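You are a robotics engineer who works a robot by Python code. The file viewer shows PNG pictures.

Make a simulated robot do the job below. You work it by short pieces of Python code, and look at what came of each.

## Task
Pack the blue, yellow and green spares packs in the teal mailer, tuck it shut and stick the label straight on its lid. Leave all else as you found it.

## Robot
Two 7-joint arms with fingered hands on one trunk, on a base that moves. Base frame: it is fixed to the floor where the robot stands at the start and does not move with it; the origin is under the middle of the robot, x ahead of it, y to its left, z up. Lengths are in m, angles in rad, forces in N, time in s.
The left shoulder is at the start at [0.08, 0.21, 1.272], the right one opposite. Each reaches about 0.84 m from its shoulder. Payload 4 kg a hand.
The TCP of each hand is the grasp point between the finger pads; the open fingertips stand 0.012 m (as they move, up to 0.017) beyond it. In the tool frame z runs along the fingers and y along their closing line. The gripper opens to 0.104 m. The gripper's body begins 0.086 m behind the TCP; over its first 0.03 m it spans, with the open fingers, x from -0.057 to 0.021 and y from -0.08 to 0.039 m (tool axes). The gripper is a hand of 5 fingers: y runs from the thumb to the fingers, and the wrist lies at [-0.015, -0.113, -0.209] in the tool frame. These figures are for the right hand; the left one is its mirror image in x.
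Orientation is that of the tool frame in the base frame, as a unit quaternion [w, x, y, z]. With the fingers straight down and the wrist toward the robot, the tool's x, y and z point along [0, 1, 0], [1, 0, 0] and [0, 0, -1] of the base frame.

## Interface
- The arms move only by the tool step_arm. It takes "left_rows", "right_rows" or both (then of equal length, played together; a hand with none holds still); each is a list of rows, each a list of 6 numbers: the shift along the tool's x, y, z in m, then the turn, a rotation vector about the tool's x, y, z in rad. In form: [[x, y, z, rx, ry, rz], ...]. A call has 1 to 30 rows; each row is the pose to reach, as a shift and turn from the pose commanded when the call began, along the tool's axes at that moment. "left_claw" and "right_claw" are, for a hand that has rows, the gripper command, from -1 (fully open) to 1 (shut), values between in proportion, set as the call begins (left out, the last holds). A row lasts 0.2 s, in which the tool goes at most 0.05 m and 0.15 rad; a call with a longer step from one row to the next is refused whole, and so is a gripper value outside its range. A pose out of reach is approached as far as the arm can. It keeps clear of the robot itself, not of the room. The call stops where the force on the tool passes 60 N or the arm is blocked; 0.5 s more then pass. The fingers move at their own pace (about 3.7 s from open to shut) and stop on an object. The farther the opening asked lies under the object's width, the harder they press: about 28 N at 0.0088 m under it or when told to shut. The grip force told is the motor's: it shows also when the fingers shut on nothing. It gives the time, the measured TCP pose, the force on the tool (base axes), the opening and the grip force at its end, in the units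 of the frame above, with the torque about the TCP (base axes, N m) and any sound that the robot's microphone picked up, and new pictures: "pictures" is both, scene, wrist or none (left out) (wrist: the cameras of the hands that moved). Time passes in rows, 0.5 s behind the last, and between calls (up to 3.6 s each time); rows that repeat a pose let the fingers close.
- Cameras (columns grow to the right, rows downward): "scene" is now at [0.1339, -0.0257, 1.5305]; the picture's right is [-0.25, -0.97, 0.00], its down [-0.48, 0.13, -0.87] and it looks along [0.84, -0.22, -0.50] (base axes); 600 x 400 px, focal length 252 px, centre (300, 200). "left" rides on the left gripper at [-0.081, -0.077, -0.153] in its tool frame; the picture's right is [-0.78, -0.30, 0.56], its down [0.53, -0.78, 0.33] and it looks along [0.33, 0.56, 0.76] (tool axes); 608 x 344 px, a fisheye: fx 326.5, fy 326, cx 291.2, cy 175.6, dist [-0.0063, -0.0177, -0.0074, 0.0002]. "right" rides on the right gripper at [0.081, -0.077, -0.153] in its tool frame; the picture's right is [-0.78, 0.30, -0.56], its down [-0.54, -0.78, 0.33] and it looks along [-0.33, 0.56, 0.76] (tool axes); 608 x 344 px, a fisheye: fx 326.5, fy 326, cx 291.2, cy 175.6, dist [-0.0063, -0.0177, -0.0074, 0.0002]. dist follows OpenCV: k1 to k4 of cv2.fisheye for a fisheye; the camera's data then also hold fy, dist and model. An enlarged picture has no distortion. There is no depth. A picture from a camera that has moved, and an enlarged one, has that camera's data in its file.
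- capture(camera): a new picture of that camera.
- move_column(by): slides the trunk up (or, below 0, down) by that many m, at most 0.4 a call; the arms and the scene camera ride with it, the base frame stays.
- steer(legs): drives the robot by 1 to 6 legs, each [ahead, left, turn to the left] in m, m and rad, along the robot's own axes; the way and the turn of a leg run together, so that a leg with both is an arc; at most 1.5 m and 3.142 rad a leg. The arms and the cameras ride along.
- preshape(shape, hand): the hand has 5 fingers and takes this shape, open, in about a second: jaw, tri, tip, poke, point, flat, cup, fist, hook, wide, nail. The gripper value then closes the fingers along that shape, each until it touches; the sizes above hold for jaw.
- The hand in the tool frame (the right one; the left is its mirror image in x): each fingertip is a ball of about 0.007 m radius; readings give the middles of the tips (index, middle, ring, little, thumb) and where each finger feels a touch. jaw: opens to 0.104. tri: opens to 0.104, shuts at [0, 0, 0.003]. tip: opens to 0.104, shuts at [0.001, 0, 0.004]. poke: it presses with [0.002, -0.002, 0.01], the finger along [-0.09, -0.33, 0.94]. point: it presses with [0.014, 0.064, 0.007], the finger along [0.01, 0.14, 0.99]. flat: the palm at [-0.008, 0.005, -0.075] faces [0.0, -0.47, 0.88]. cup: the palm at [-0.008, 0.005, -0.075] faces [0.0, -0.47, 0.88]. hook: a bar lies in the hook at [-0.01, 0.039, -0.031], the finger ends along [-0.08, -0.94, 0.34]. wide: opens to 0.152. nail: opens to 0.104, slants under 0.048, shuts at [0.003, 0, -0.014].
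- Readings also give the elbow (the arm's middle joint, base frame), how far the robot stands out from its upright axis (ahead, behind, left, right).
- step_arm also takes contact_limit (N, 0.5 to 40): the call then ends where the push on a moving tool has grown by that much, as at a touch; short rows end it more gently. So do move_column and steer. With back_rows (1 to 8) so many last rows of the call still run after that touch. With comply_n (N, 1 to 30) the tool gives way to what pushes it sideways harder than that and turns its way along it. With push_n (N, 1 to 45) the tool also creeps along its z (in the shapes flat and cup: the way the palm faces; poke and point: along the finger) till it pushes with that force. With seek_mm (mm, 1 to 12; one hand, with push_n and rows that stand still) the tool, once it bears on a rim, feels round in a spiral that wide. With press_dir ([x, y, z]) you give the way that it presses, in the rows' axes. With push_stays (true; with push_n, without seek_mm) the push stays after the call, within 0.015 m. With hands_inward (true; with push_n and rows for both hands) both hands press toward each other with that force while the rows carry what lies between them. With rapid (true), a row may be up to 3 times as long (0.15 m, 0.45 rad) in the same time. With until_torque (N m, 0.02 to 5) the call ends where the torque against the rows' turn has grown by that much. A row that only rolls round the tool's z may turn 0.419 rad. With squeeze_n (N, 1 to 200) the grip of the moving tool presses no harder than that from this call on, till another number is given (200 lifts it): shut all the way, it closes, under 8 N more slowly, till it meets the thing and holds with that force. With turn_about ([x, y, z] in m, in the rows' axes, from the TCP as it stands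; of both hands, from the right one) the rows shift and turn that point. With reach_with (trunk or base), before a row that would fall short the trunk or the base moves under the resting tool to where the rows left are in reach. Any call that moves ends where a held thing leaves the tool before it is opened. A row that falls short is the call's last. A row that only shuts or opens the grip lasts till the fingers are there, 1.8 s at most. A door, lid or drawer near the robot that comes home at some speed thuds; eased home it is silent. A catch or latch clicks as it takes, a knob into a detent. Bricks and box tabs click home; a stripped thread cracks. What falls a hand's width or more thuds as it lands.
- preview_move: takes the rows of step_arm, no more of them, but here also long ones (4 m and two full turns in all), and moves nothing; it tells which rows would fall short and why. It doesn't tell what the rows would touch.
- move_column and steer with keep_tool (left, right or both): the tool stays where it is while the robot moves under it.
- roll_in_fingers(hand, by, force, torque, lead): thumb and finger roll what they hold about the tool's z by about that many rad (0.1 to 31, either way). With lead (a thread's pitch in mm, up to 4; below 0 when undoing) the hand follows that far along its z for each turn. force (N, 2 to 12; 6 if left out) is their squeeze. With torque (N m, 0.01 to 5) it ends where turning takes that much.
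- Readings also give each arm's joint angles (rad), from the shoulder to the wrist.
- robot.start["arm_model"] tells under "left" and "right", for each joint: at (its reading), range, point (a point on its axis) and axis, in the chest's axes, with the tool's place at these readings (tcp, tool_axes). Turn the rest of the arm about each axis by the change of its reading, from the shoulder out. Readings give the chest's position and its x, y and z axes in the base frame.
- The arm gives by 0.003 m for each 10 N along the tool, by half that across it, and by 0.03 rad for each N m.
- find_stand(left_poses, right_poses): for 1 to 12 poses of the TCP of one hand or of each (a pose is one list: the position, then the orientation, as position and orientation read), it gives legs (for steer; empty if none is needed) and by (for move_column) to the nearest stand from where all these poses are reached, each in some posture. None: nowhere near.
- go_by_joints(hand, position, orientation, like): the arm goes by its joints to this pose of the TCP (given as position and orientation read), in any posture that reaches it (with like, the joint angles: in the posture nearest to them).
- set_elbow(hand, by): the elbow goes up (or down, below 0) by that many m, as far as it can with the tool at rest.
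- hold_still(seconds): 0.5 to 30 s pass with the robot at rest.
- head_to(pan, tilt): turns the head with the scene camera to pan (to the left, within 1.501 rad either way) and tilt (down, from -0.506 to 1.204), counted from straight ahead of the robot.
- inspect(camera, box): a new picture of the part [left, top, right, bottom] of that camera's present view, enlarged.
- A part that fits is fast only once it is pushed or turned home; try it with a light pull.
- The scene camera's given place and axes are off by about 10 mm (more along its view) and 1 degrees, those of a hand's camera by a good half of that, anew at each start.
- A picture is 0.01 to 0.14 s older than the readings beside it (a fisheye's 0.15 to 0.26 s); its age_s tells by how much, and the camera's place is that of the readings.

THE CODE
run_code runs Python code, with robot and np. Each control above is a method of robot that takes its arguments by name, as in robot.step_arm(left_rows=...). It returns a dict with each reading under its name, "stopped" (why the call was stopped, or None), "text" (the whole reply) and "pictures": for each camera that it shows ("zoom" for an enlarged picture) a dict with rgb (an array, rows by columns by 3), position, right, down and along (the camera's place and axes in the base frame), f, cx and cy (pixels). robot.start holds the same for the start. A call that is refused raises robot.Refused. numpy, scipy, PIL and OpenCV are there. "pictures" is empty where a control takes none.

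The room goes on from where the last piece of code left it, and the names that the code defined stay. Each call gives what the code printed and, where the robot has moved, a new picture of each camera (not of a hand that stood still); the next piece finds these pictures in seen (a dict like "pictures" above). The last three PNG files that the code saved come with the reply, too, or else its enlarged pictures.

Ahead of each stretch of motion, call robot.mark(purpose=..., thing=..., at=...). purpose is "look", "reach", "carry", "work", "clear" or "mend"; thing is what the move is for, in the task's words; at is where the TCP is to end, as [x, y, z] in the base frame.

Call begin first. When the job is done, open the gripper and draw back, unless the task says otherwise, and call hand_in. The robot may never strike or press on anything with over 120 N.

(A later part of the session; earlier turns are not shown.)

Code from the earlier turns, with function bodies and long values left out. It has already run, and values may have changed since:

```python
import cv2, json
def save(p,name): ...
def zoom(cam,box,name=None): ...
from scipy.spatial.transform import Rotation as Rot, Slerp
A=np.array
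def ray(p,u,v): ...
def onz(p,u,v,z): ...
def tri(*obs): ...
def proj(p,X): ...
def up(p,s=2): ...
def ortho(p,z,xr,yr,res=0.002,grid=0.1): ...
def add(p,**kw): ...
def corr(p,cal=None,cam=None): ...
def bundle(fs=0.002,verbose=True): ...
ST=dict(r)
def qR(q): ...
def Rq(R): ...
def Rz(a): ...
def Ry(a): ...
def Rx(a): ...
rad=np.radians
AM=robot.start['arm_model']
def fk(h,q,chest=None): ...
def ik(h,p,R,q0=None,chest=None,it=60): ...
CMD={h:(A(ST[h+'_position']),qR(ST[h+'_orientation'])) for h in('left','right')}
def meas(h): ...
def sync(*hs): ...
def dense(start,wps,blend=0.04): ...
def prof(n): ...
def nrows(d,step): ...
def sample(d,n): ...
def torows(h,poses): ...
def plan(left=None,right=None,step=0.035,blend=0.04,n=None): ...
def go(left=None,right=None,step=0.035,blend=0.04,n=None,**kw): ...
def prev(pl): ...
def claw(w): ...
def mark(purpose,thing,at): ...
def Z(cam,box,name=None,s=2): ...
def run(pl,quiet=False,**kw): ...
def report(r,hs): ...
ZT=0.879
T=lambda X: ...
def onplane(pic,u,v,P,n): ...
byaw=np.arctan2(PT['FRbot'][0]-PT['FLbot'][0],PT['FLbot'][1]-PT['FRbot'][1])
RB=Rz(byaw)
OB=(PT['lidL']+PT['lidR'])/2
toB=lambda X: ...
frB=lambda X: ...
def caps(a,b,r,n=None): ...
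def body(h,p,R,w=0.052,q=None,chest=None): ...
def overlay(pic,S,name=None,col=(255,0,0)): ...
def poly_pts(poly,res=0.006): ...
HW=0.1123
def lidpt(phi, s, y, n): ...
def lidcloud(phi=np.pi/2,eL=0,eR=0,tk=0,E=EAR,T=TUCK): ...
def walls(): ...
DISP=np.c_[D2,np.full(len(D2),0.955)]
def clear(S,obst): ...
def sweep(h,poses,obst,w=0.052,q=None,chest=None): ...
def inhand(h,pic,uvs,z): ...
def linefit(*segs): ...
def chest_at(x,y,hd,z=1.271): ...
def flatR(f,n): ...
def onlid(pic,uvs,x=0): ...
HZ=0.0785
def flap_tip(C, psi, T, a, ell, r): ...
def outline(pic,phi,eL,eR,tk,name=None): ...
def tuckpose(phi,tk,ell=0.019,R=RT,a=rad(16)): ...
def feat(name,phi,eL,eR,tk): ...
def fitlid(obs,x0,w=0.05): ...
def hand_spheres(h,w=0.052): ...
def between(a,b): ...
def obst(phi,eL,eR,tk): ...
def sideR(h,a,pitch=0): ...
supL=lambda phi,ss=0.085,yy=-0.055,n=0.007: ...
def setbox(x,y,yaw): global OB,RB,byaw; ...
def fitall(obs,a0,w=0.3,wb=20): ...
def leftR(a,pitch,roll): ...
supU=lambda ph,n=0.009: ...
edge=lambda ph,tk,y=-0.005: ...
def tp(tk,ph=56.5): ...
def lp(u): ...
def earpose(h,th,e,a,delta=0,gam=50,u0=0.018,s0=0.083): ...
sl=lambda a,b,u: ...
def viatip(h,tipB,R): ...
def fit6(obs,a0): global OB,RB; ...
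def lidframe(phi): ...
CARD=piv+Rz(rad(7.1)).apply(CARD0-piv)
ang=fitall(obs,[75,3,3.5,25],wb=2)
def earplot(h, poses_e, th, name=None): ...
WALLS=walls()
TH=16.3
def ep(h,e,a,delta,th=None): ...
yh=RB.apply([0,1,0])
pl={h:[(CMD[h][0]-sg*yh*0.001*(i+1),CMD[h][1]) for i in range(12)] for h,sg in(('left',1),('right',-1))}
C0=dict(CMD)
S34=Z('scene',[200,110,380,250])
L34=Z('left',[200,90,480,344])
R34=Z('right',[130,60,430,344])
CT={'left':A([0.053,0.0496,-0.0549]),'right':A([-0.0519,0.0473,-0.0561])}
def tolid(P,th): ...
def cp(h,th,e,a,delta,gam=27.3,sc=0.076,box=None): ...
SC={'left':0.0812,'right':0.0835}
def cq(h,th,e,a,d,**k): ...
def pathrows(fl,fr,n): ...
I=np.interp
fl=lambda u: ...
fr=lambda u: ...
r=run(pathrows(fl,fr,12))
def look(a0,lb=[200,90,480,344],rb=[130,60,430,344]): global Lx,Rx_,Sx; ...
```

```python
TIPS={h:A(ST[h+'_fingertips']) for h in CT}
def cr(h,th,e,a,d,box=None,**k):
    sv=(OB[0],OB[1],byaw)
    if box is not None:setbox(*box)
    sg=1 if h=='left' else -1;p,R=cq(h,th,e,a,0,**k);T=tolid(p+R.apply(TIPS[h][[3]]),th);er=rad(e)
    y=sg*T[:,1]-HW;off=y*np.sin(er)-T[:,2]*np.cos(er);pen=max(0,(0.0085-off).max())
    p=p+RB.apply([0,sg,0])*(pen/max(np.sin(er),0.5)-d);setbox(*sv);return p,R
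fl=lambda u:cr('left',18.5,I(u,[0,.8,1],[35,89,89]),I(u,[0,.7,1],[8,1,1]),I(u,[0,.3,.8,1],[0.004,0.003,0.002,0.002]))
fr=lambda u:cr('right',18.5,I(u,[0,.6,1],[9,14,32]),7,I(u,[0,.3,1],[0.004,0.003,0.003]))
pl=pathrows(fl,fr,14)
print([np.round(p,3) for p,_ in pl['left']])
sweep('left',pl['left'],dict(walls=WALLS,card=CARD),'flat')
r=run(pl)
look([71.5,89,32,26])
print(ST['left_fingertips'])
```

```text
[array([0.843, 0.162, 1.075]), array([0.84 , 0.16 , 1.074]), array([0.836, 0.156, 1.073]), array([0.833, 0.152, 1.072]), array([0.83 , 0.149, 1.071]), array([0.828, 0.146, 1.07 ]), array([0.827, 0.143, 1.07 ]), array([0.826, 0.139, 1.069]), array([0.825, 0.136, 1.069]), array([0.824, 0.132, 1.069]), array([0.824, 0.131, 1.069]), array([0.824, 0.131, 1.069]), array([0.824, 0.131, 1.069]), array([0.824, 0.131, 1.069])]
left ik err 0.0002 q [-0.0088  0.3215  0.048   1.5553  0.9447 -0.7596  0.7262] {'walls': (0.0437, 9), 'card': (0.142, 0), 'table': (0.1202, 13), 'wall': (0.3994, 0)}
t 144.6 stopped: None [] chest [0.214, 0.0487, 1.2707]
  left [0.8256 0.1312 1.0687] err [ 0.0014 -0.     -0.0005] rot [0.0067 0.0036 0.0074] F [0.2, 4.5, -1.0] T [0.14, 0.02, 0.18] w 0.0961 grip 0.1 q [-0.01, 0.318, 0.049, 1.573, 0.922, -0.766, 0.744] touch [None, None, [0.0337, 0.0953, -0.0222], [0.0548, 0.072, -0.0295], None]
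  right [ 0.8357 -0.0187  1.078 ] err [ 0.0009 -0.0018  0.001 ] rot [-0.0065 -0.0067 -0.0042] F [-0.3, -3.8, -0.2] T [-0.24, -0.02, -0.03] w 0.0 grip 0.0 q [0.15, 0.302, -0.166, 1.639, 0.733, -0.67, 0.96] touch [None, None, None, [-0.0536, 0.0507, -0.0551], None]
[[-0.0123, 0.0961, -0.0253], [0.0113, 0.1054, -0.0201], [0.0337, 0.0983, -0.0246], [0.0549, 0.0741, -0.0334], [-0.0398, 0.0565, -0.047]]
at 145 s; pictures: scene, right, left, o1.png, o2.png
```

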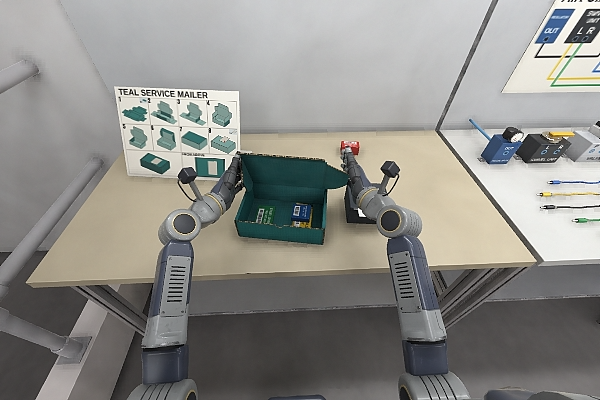

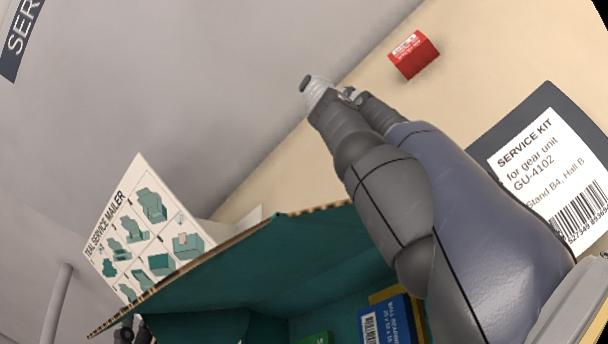

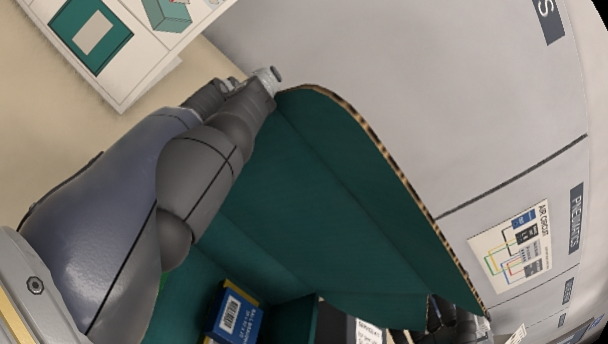

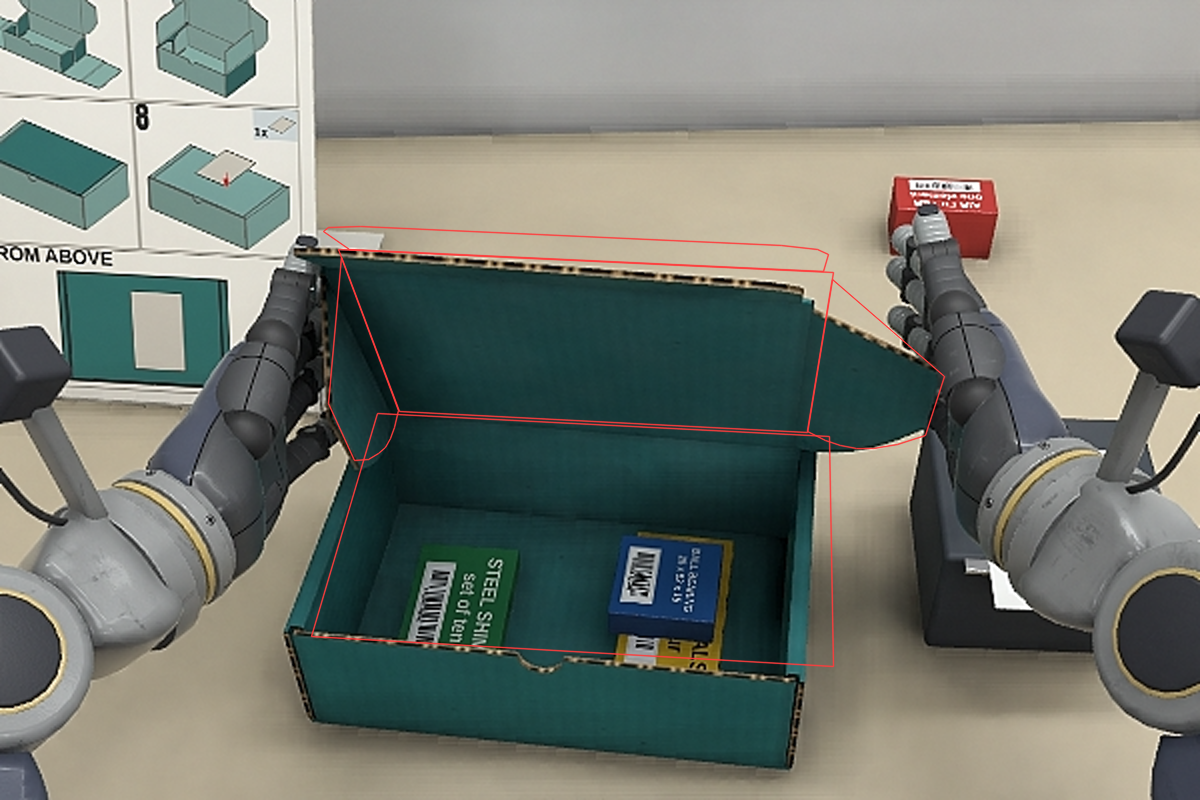

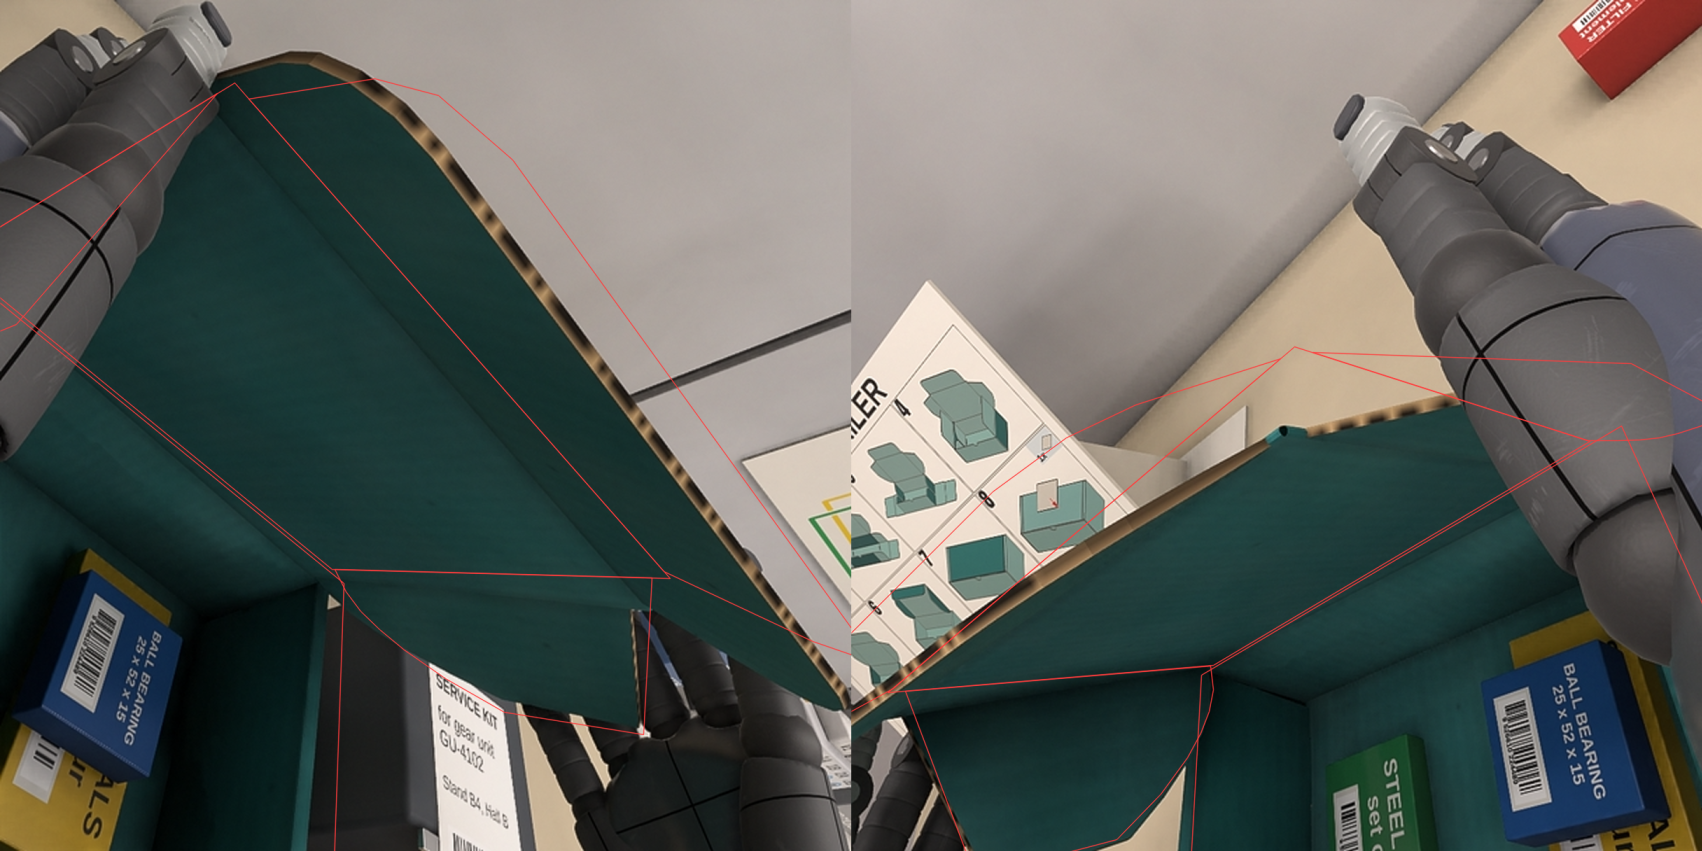

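```python
S35=Z('scene',[225,135,360,250],'s35.png');save(Rx_,'r35.png');R35=Rx_;L35=Lx;S35a=Sx
R35b=Z('right',[60,250,300,344],'r35b.png')
```

```text
at 145 s; pictures: s35.png, r35.png, r35b.png
```

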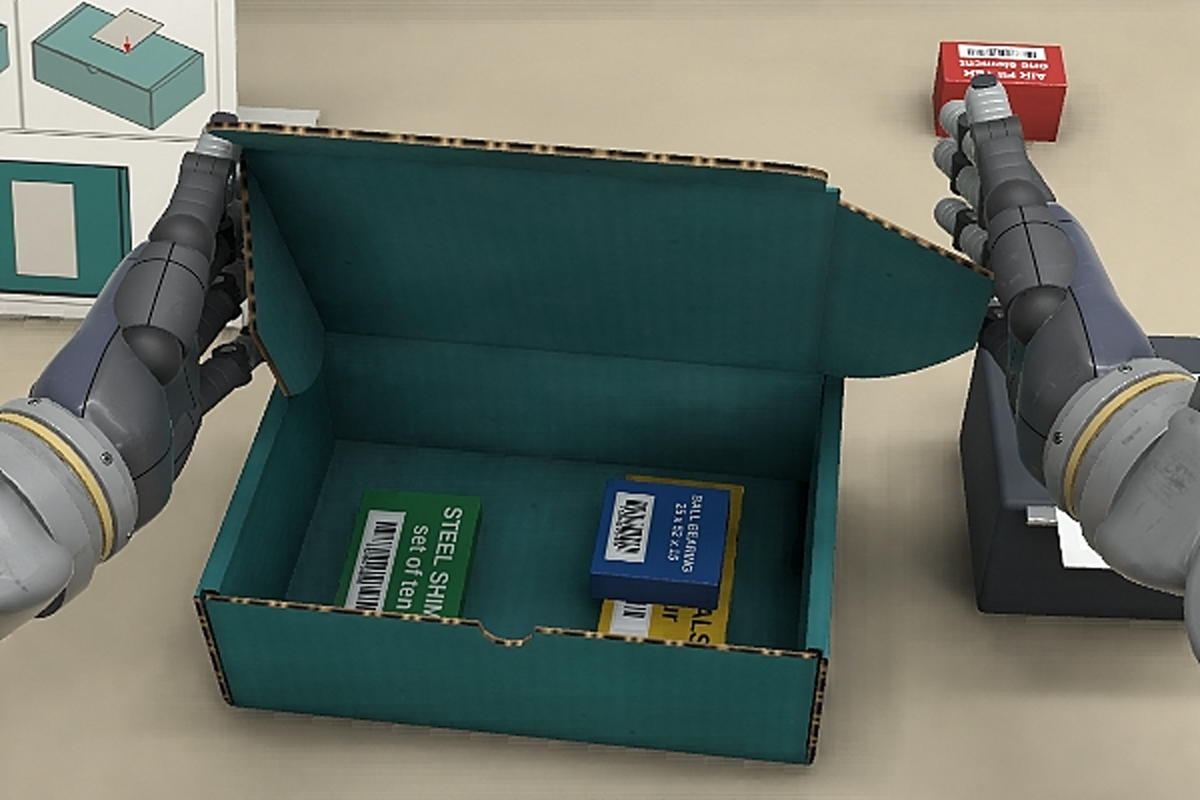

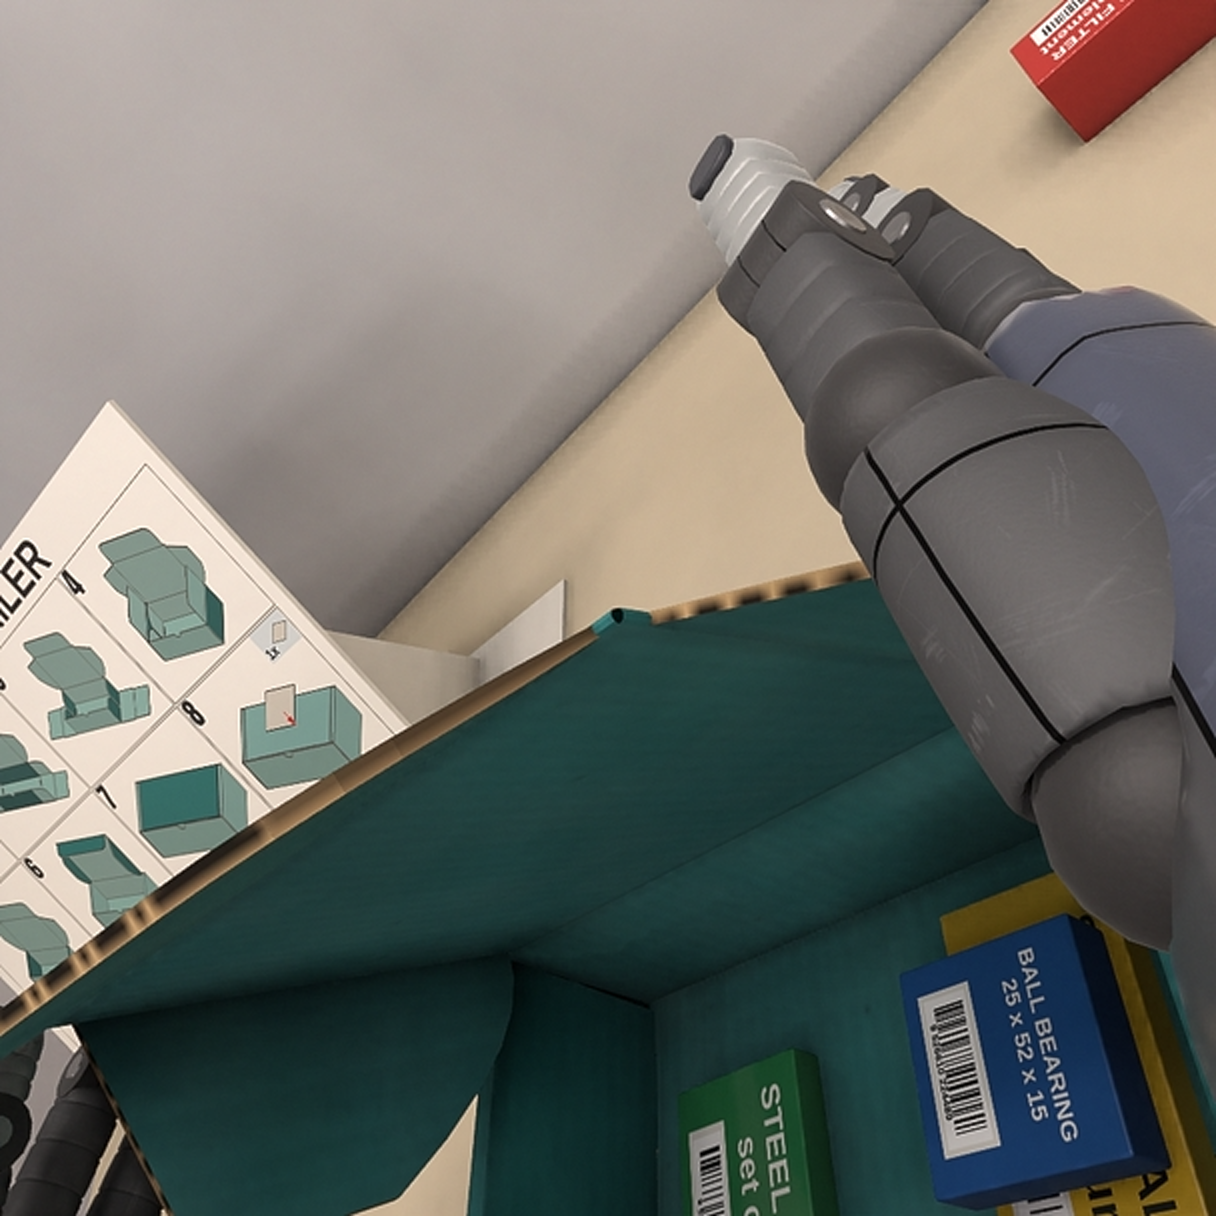

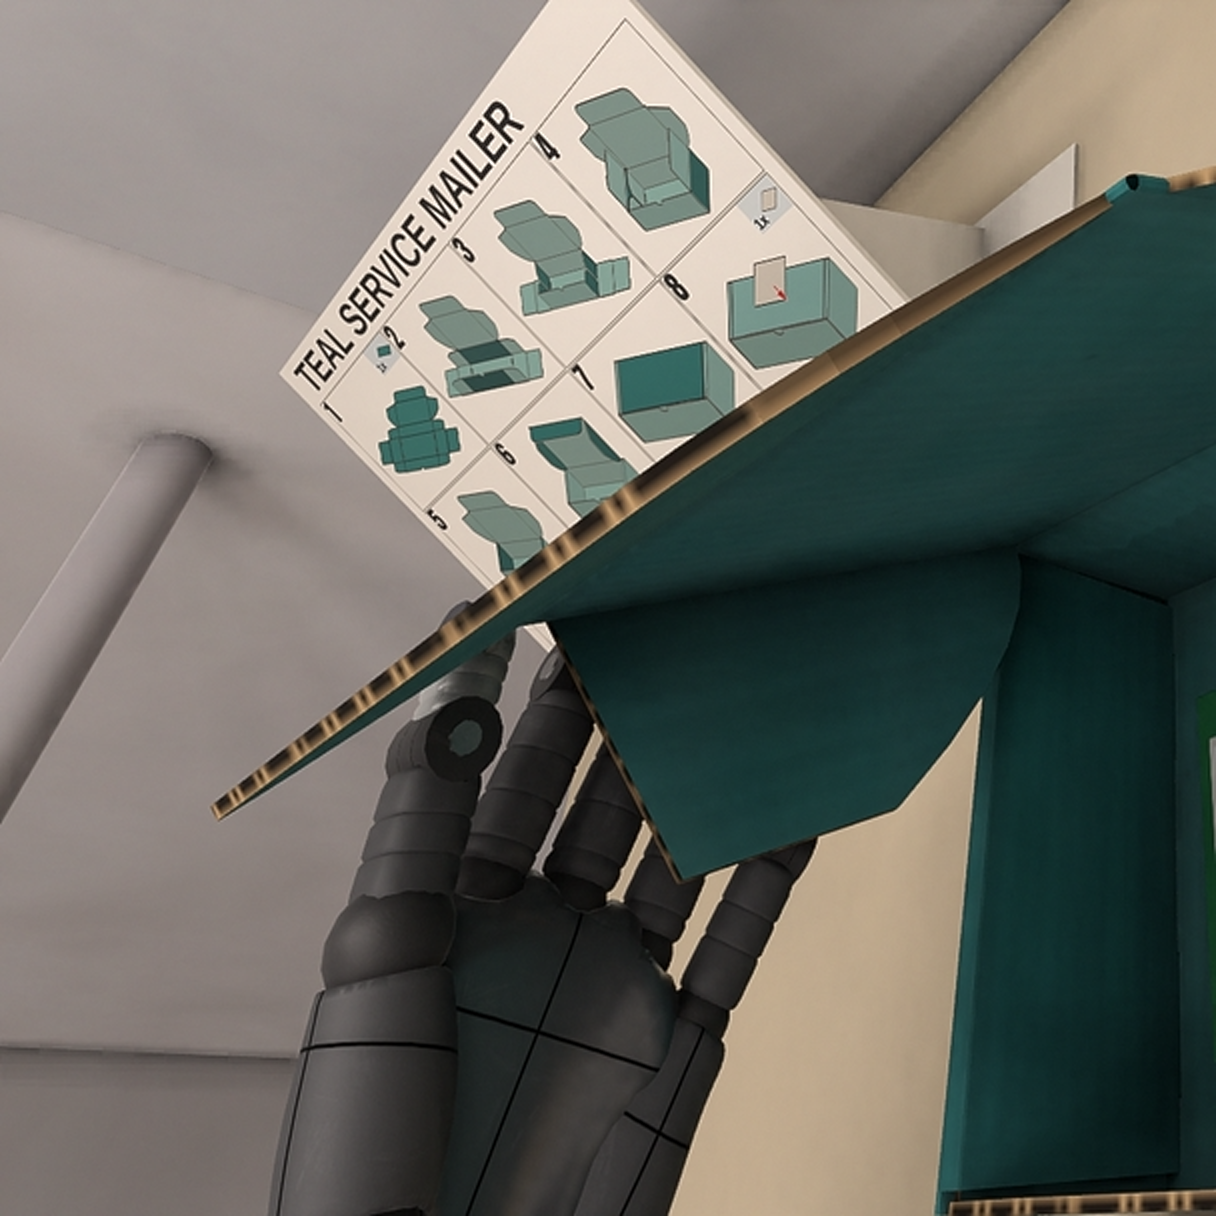

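```python
obs=[(S35,'earLtip',253,333),(S35,'earL2',286,394),(S35,'earRtip',992,276),(S35,'earR2',977,346),(S35,'edge',520,147),(S35,'FLtop',207,595),(S35,'FLbot',231,704),(S35,'FRbot',810,762),(S35,'FRtop',817,654),(S35,'notchL',481,621),(S35,'notchR',538,628),(S35,'lidR',838,189),
(R35b,'earLtip',681,882),(R35b,'earL2',899,809),(R35b,'lidR',1133,182),(L35,'earRtip',636/0.7,729/0.7)]
ang=fitall(obs,[71.5,95,22,26],wb=2);WALLS=walls()
outline(S35,*ang,'o1.png');outline(R35b,*ang,'o2.png')
th=90-np.degrees(ang[0])
for h in CT:
    p,R=meas(h);print(h,'CT',tolid(p+R.apply(CT[h]),th),'touch',[tolid(p+R.apply(t),th) for t in ST[h+'_touch'] if t]);print(tolid(p+R.apply(ST[h+'_fingertips']),th))
```

```text
phi,eL,eR,tk [ 68.2054 100.455   14.1437  24.626 ] box [0.9122 0.0758 0.879 ] -7.2553890640160175 res [ 0.7  0.2  2.1 -0.3  2.8  2.6 -1.7 -1.7  0.  -0.  -1.6  1.8 -0.7 -0.1 -1.8  1.1 -3.  -0.5 -0.5 -0.6 -1.9  0.3  0.9 -0.9  1.7 -2.6  1.3 -5.5  0.2  7.2  1.3]
left CT [0.0851 0.1167 0.0599] touch [array([0.0718, 0.1113, 0.0023]), array([0.0665, 0.106 , 0.0336])]
[[ 0.1113  0.1142 -0.0214]
 [ 0.0856  0.1145 -0.0179]
 [ 0.0711  0.1149  0.0011]
 [ 0.0665  0.1104  0.0338]
 [ 0.1585  0.1128  0.0024]]
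right CT [ 0.0822 -0.1757  0.0168] touch [array([ 0.0789, -0.176 ,  0.0147])]
[[ 0.1074 -0.1578 -0.064 ]
 [ 0.0811 -0.1582 -0.0616]
 [ 0.0696 -0.1613 -0.0426]
 [ 0.0622 -0.169  -0.0103]
 [ 0.155  -0.1632 -0.0407]]
at 145 s; pictures: o1.png, o2.png
```

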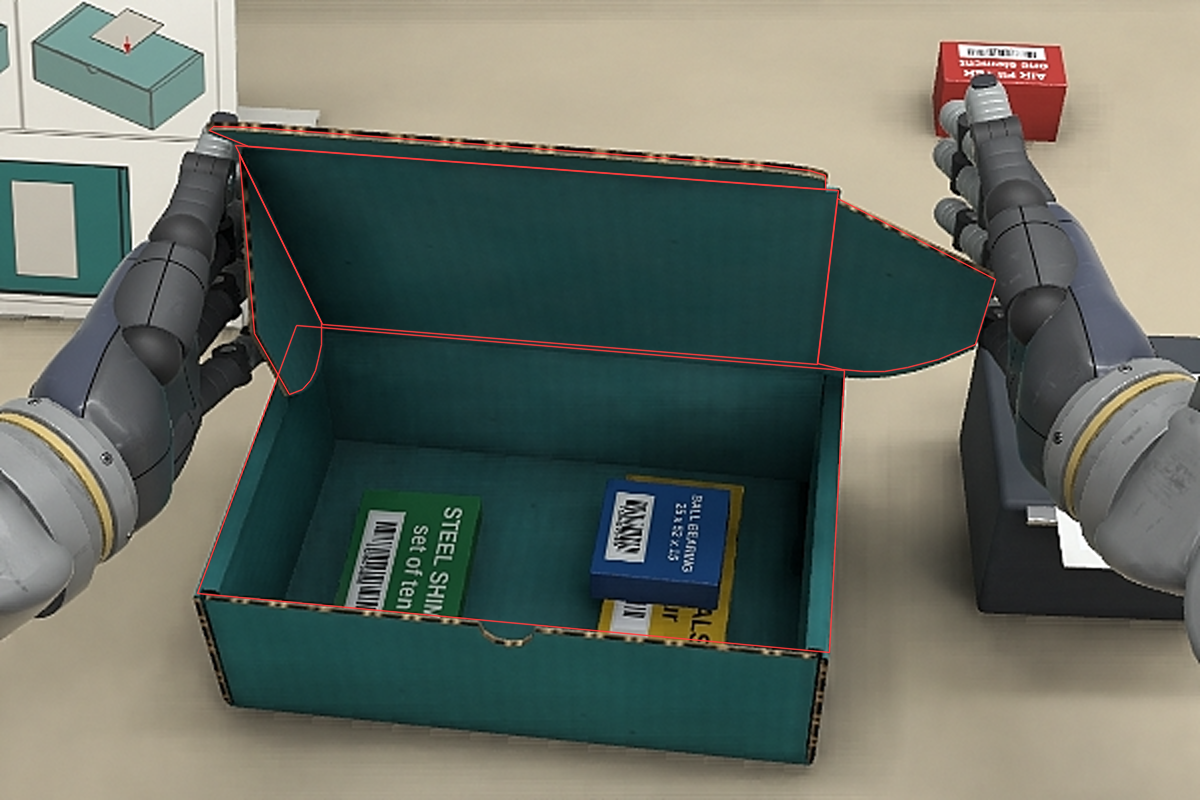

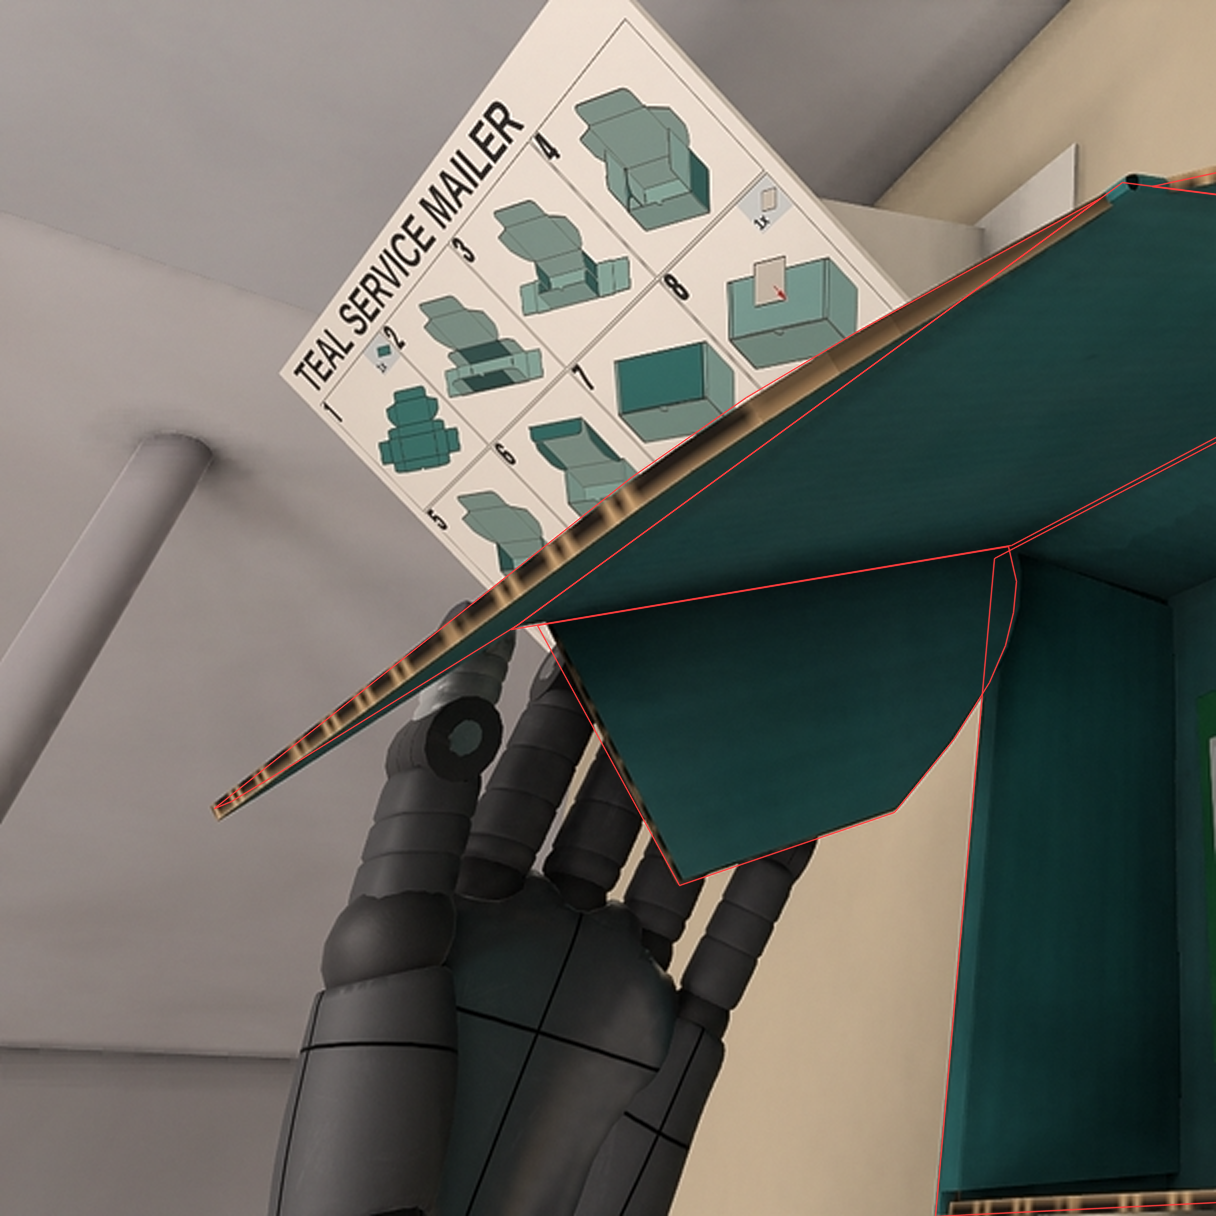

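```python
def lidframe(th,box):
    R=Rz(box[2]);return A([box[0],box[1],ZT+HZ]),R*Ry(-rad(th))
def carry(pose,F0,F1):
    D=F1[1]*F0[1].inv();return F1[0]+D.apply(pose[0]-F0[0]),D*pose[1]
def about(pose,c,rv):
    D=Rot.from_rotvec(rv);return c+D.apply(pose[0]-c),D*pose[1]
b0=(OB[0],OB[1],byaw);th0=21.8
piv=lidpt(rad(90-th0),0.072,0.1123,0.002)
def boxat(dy):
    o=piv[:2]+Rz(rad(dy)).apply(np.r_[A(b0[:2])-piv[:2],0])[:2];return(o[0],o[1],b0[2]+rad(dy))
def cr(h,th,e,a,d,box=None,**k):
    sv=(OB[0],OB[1],byaw)
    if box is not None:setbox(*box)
    sg=1 if h=='left' else -1;p,R=cq(h,th,e,a,0,**k);T=tolid(p+R.apply(TIPS[h][[3]]),th);er=rad(e)
    y=sg*T[:,1]-HW;off=y*np.sin(er)-T[:,2]*np.cos(er);pen=max(0,(0.0045-off).max())
    p=p+RB.apply([0,sg,0])*(pen/max(np.sin(er),0.5)-d);setbox(*sv);return p,R
SC['right']=0.0812
CL=CMD['left'];F0=lidframe(th0,b0);sh0=F0[1].apply([0,0,1])
thu=lambda u:I(u,[0,.5,1],[th0,19.5,19.5]);dyu=lambda u:I(u,[0,.15,1],[0,0,8.5])
fl=lambda u:carry(about(CL,piv,-sh0*rad(I(u,[0,.5,1],[0,5,5]))),F0,lidframe(thu(u),boxat(dyu(u))))
fr0=lambda u:cr('right',thu(u),I(u,[0,.3,1],[15,45,89]),I(u,[0,.5,1],[9.55,8,2]),I(u,[0,.3,1],[0.0005,0.001,0.001]),boxat(dyu(u)),gam=31.7)
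dp=CMD['right'][0]-fr0(0)[0];print(dp,(fr0(0)[1]*CMD['right'][1].inv()).as_rotvec())
fr=lambda u:(fr0(u)[0]+dp*(1-u),fr0(u)[1])
pl=pathrows(fl,fr,16);b1=boxat(8.5);print(b1)
print([np.round(p,3) for p,_ in pl['right']][::3],[np.round(p,3) for p,_ in pl['left']][::3])
setbox(*b1)
for h in CT:
    p,R=pl[h][-1];print(tolid(p+R.apply(ST[h+'_fingertips']),19.5))
setbox(*b0)
sweep('right',pl['right'],dict(walls=WALLS,disp=DISP),'flat');prev(pl)
```

```text
[-0.0024 -0.001   0.0009] [-0.023   0.0018 -0.0057]
(np.float64(0.929071186815766), np.float64(0.07918064569162422), np.float64(0.021722558739248887))
[array([ 0.833, -0.016,  1.076]), array([ 0.822, -0.005,  1.07 ]), array([0.821, 0.006, 1.067]), array([0.826, 0.016, 1.066]), array([0.832, 0.023, 1.066]), array([0.837, 0.027, 1.066])] [array([0.824, 0.131, 1.069]), array([0.825, 0.132, 1.07 ]), array([0.827, 0.131, 1.071]), array([0.829, 0.129, 1.071]), array([0.832, 0.126, 1.071]), array([0.833, 0.125, 1.071])]
[[ 0.112   0.1115 -0.0207]
 [ 0.0864  0.1119 -0.0174]
 [ 0.0717  0.114   0.0014]
 [ 0.067   0.1125  0.0344]
 [ 0.1592  0.1128  0.0032]]
[[ 0.1056 -0.1149 -0.0191]
 [ 0.0793 -0.1154 -0.0165]
 [ 0.068  -0.1162  0.0028]
 [ 0.0609 -0.12    0.0359]
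 [ 0.1533 -0.1166  0.0043]]
right ik err 0.0002 q [ 0.0526  0.3236 -0.19    1.5785  0.6296 -0.6109  1.1056] {'walls': (0.0396, 13), 'disp': (0.0573, 2), 'table': (0.1159, 15), 'wall': (0.4156, 15)}
every row is in reach
left fingertips at the last pose, as now bent (base frame): [[0.909, 0.19, 1.07], [0.916, 0.191, 1.045], [0.903, 0.193, 1.026], [0.872, 0.189, 1.011], [0.872, 0.191, 1.107]]
right fingertips at the last pose, as now bent (base frame): [[0.915, -0.035, 1.064], [0.921, -0.036, 1.039], [0.907, -0.037, 1.021], [0.878, -0.04, 1.004], [0.876, -0.038, 1.102]]
at 145 s; pictures: scene
```

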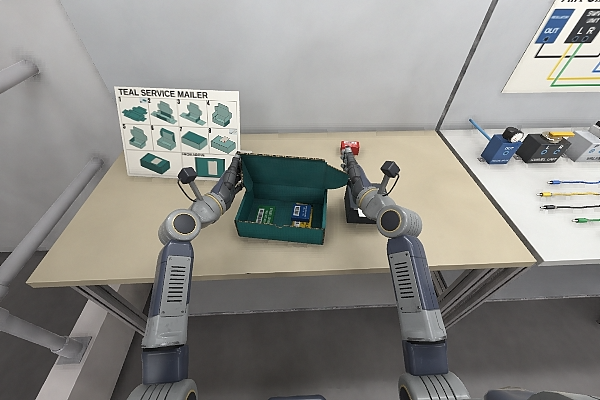

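```python
fr=lambda u:(fr0(u)[0]+dp*(1-u)+A([0,0.0015,0])*u,fr0(u)[1])
pl=pathrows(fl,fr,16)
mark('work','teal mailer lid side flaps',pl['right'][-1][0])
r=run(pl);setbox(*b1);WALLS=walls()
look([70.5,94,89,26],rb=[60,130,400,344],lb=[200,130,520,344])
print(ST['left_fingertips'],ST['right_fingertips'])
```

```text
t 148.9 stopped: None [] chest [0.2138, 0.0486, 1.2707]
  left [0.8343 0.1265 1.0709] err [ 0.0015  0.0014 -0.0001] rot [0.0055 0.0023 0.0132] F [0.7, 4.3, 0.5] T [0.24, -0.03, 0.18] w 0.0961 grip 0.0 q [-0.065, 0.332, 0.045, 1.604, 0.705, -0.737, 0.942] touch [None, None, [0.033, 0.0942, -0.0217], [0.0555, 0.0742, -0.033], None]
  right [0.838  0.0253 1.0666] err [ 0.0011 -0.0028  0.0006] rot [-0.0078 -0.0026 -0.0144] F [-0.2, -5.6, 0.0] T [-0.21, -0.04, -0.19] w 0.0 grip 0.0 q [0.04, 0.318, -0.18, 1.597, 0.588, -0.614, 1.136] touch [None, None, None, [-0.0547, 0.0746, -0.0338], [0.0394, 0.0497, -0.0429]]
[[-0.0123, 0.0961, -0.0253], [0.0113, 0.1054, -0.0201], [0.0319, 0.098, -0.0247], [0.0545, 0.076, -0.0375], [-0.0398, 0.0565, -0.047]] [[0.0124, 0.0958, -0.0245], [-0.0114, 0.1062, -0.0194], [-0.0312, 0.097, -0.0245], [-0.0547, 0.0766, -0.0363], [0.0402, 0.0575, -0.0463]]
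at 149 s; pictures: scene, right, left, o1.png, o2.png
```

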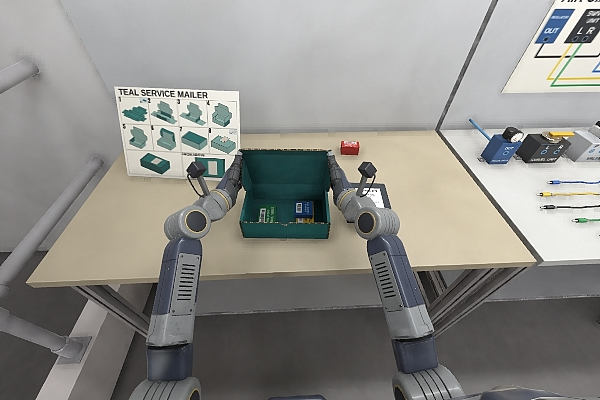

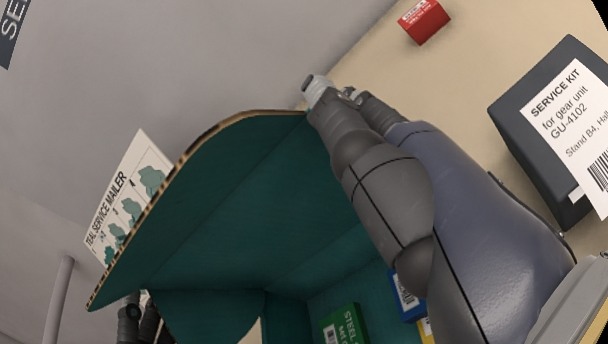

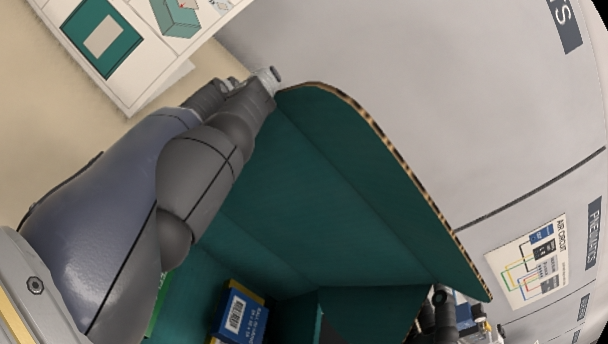

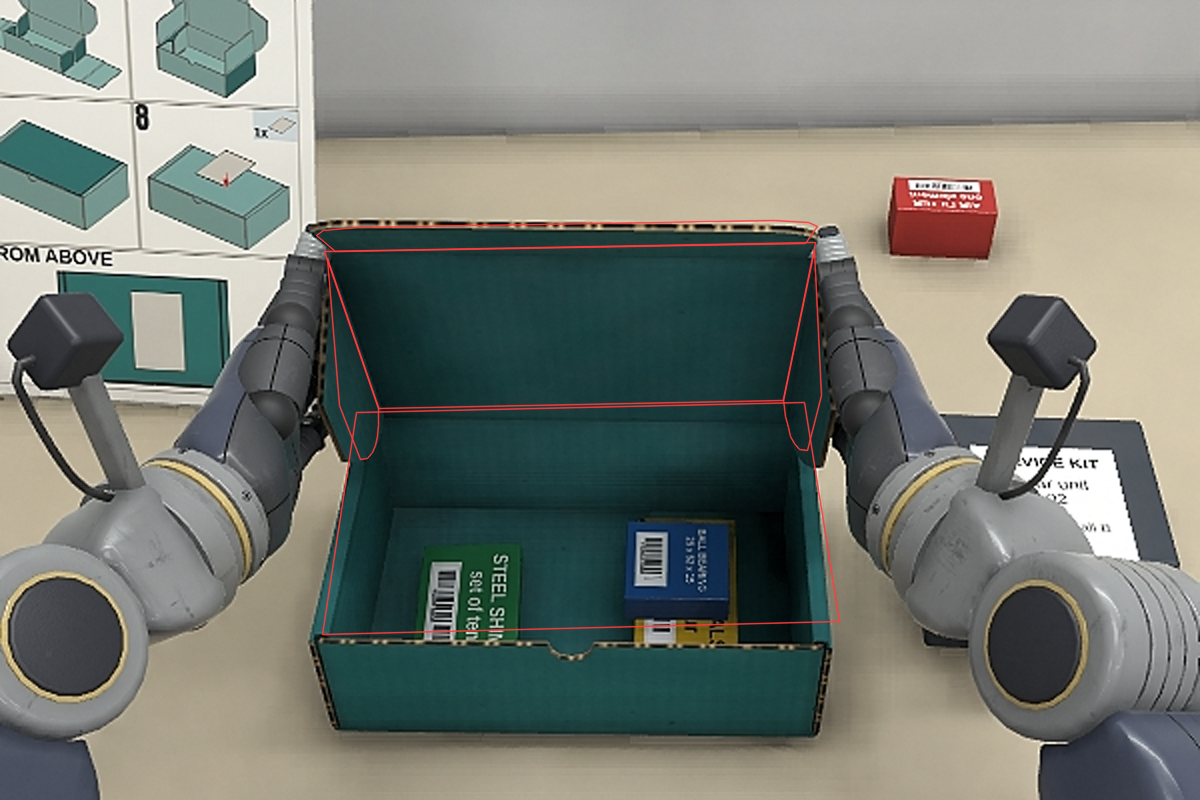

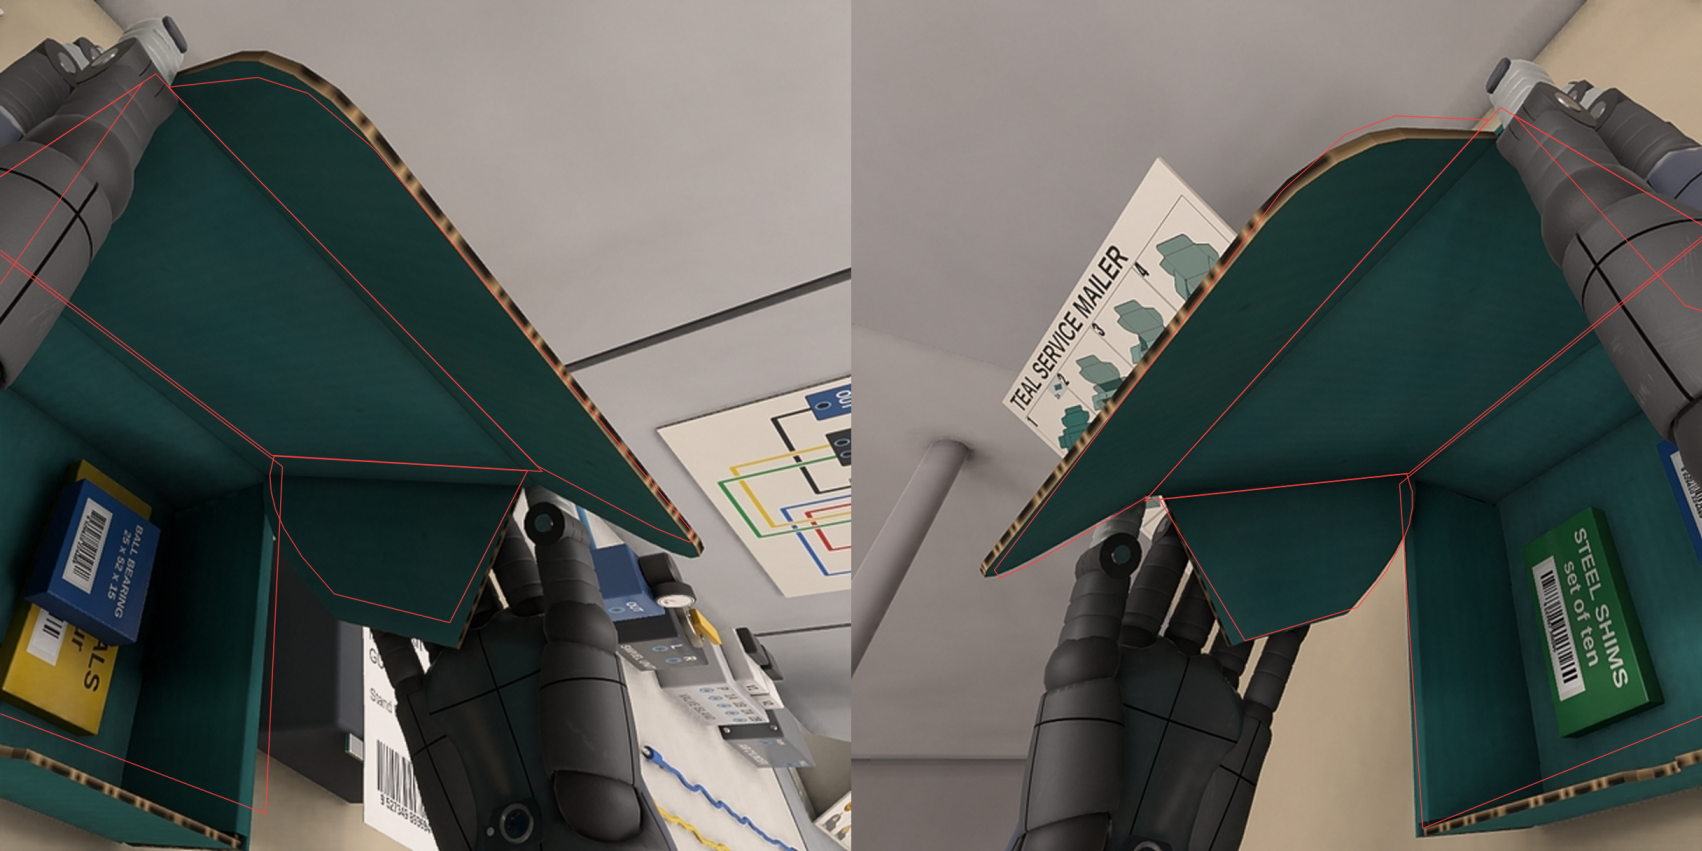

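```python
S36,L36,R36=Sx,Lx,Rx_
k=1/0.7;X=lambda u:(u-851)*k
obs=[(S36,'earLtip',319,402),(S36,'earL2',344,463),(S36,'earRtip',833,410),(S36,'earR2',819,467),(S36,'edge',570,226),(S36,'FLtop',321,641),(S36,'FLbot',338,729),(S36,'FRbot',816,736),(S36,'FRtop',824,647),(S36,'notchL',547,643),(S36,'notchR',595,644),
(R36,'earLtip',X(1237),643*k),(R36,'earL2',X(1350),609*k),(L36,'earRtip',459*k,647*k),(L36,'earR2',338*k,620*k)]
ang=fitall(obs,[70.5,83,79,26],wb=2);WALLS=walls()
th=90-np.degrees(ang[0])
for h in CT:
    p,R=meas(h);print(h,'CT',tolid(p+R.apply(CT[h]),th),'touch',[tolid(p+R.apply(t),th) for t in ST[h+'_touch'] if t]);print(tolid(p+R.apply(ST[h+'_fingertips']),th))
```

```text
phi,eL,eR,tk [71.682  89.6289 84.7895 26.3389] box [0.9214 0.0765 0.879 ] -1.4425211504066888 res [ 3.7  0.4  2.9 -3.6 -3.9 -2.3 -2.7 -2.7 -0.  -1.2 -4.4  1.4 -1.7 -1.3 -3.  -0.4 -4.4  1.2 -2.3  0.  -2.7 -5.1  3.8 -2.8  5.2  2.6  6.9  3.4  3.6]
left CT [0.0837 0.1219 0.0593] touch [array([0.0725, 0.1136, 0.0019]), array([0.0649, 0.1147, 0.0331])]
[[ 0.1116  0.1159 -0.0212]
 [ 0.0859  0.1168 -0.0184]
 [ 0.0726  0.118  -0.0004]
 [ 0.0662  0.1195  0.033 ]
 [ 0.1583  0.1147  0.0036]]
right CT [ 0.0767 -0.1256  0.0518] touch [array([ 0.0568, -0.1169,  0.0239]), array([ 0.1513, -0.1116, -0.0008])]
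[[ 0.1031 -0.1151 -0.03  ]
 [ 0.0767 -0.1155 -0.028 ]
 [ 0.0649 -0.117  -0.0089]
 [ 0.0565 -0.12    0.0231]
 [ 0.1493 -0.118  -0.0062]]
at 149 s; pictures: none, as the robot has not moved
```

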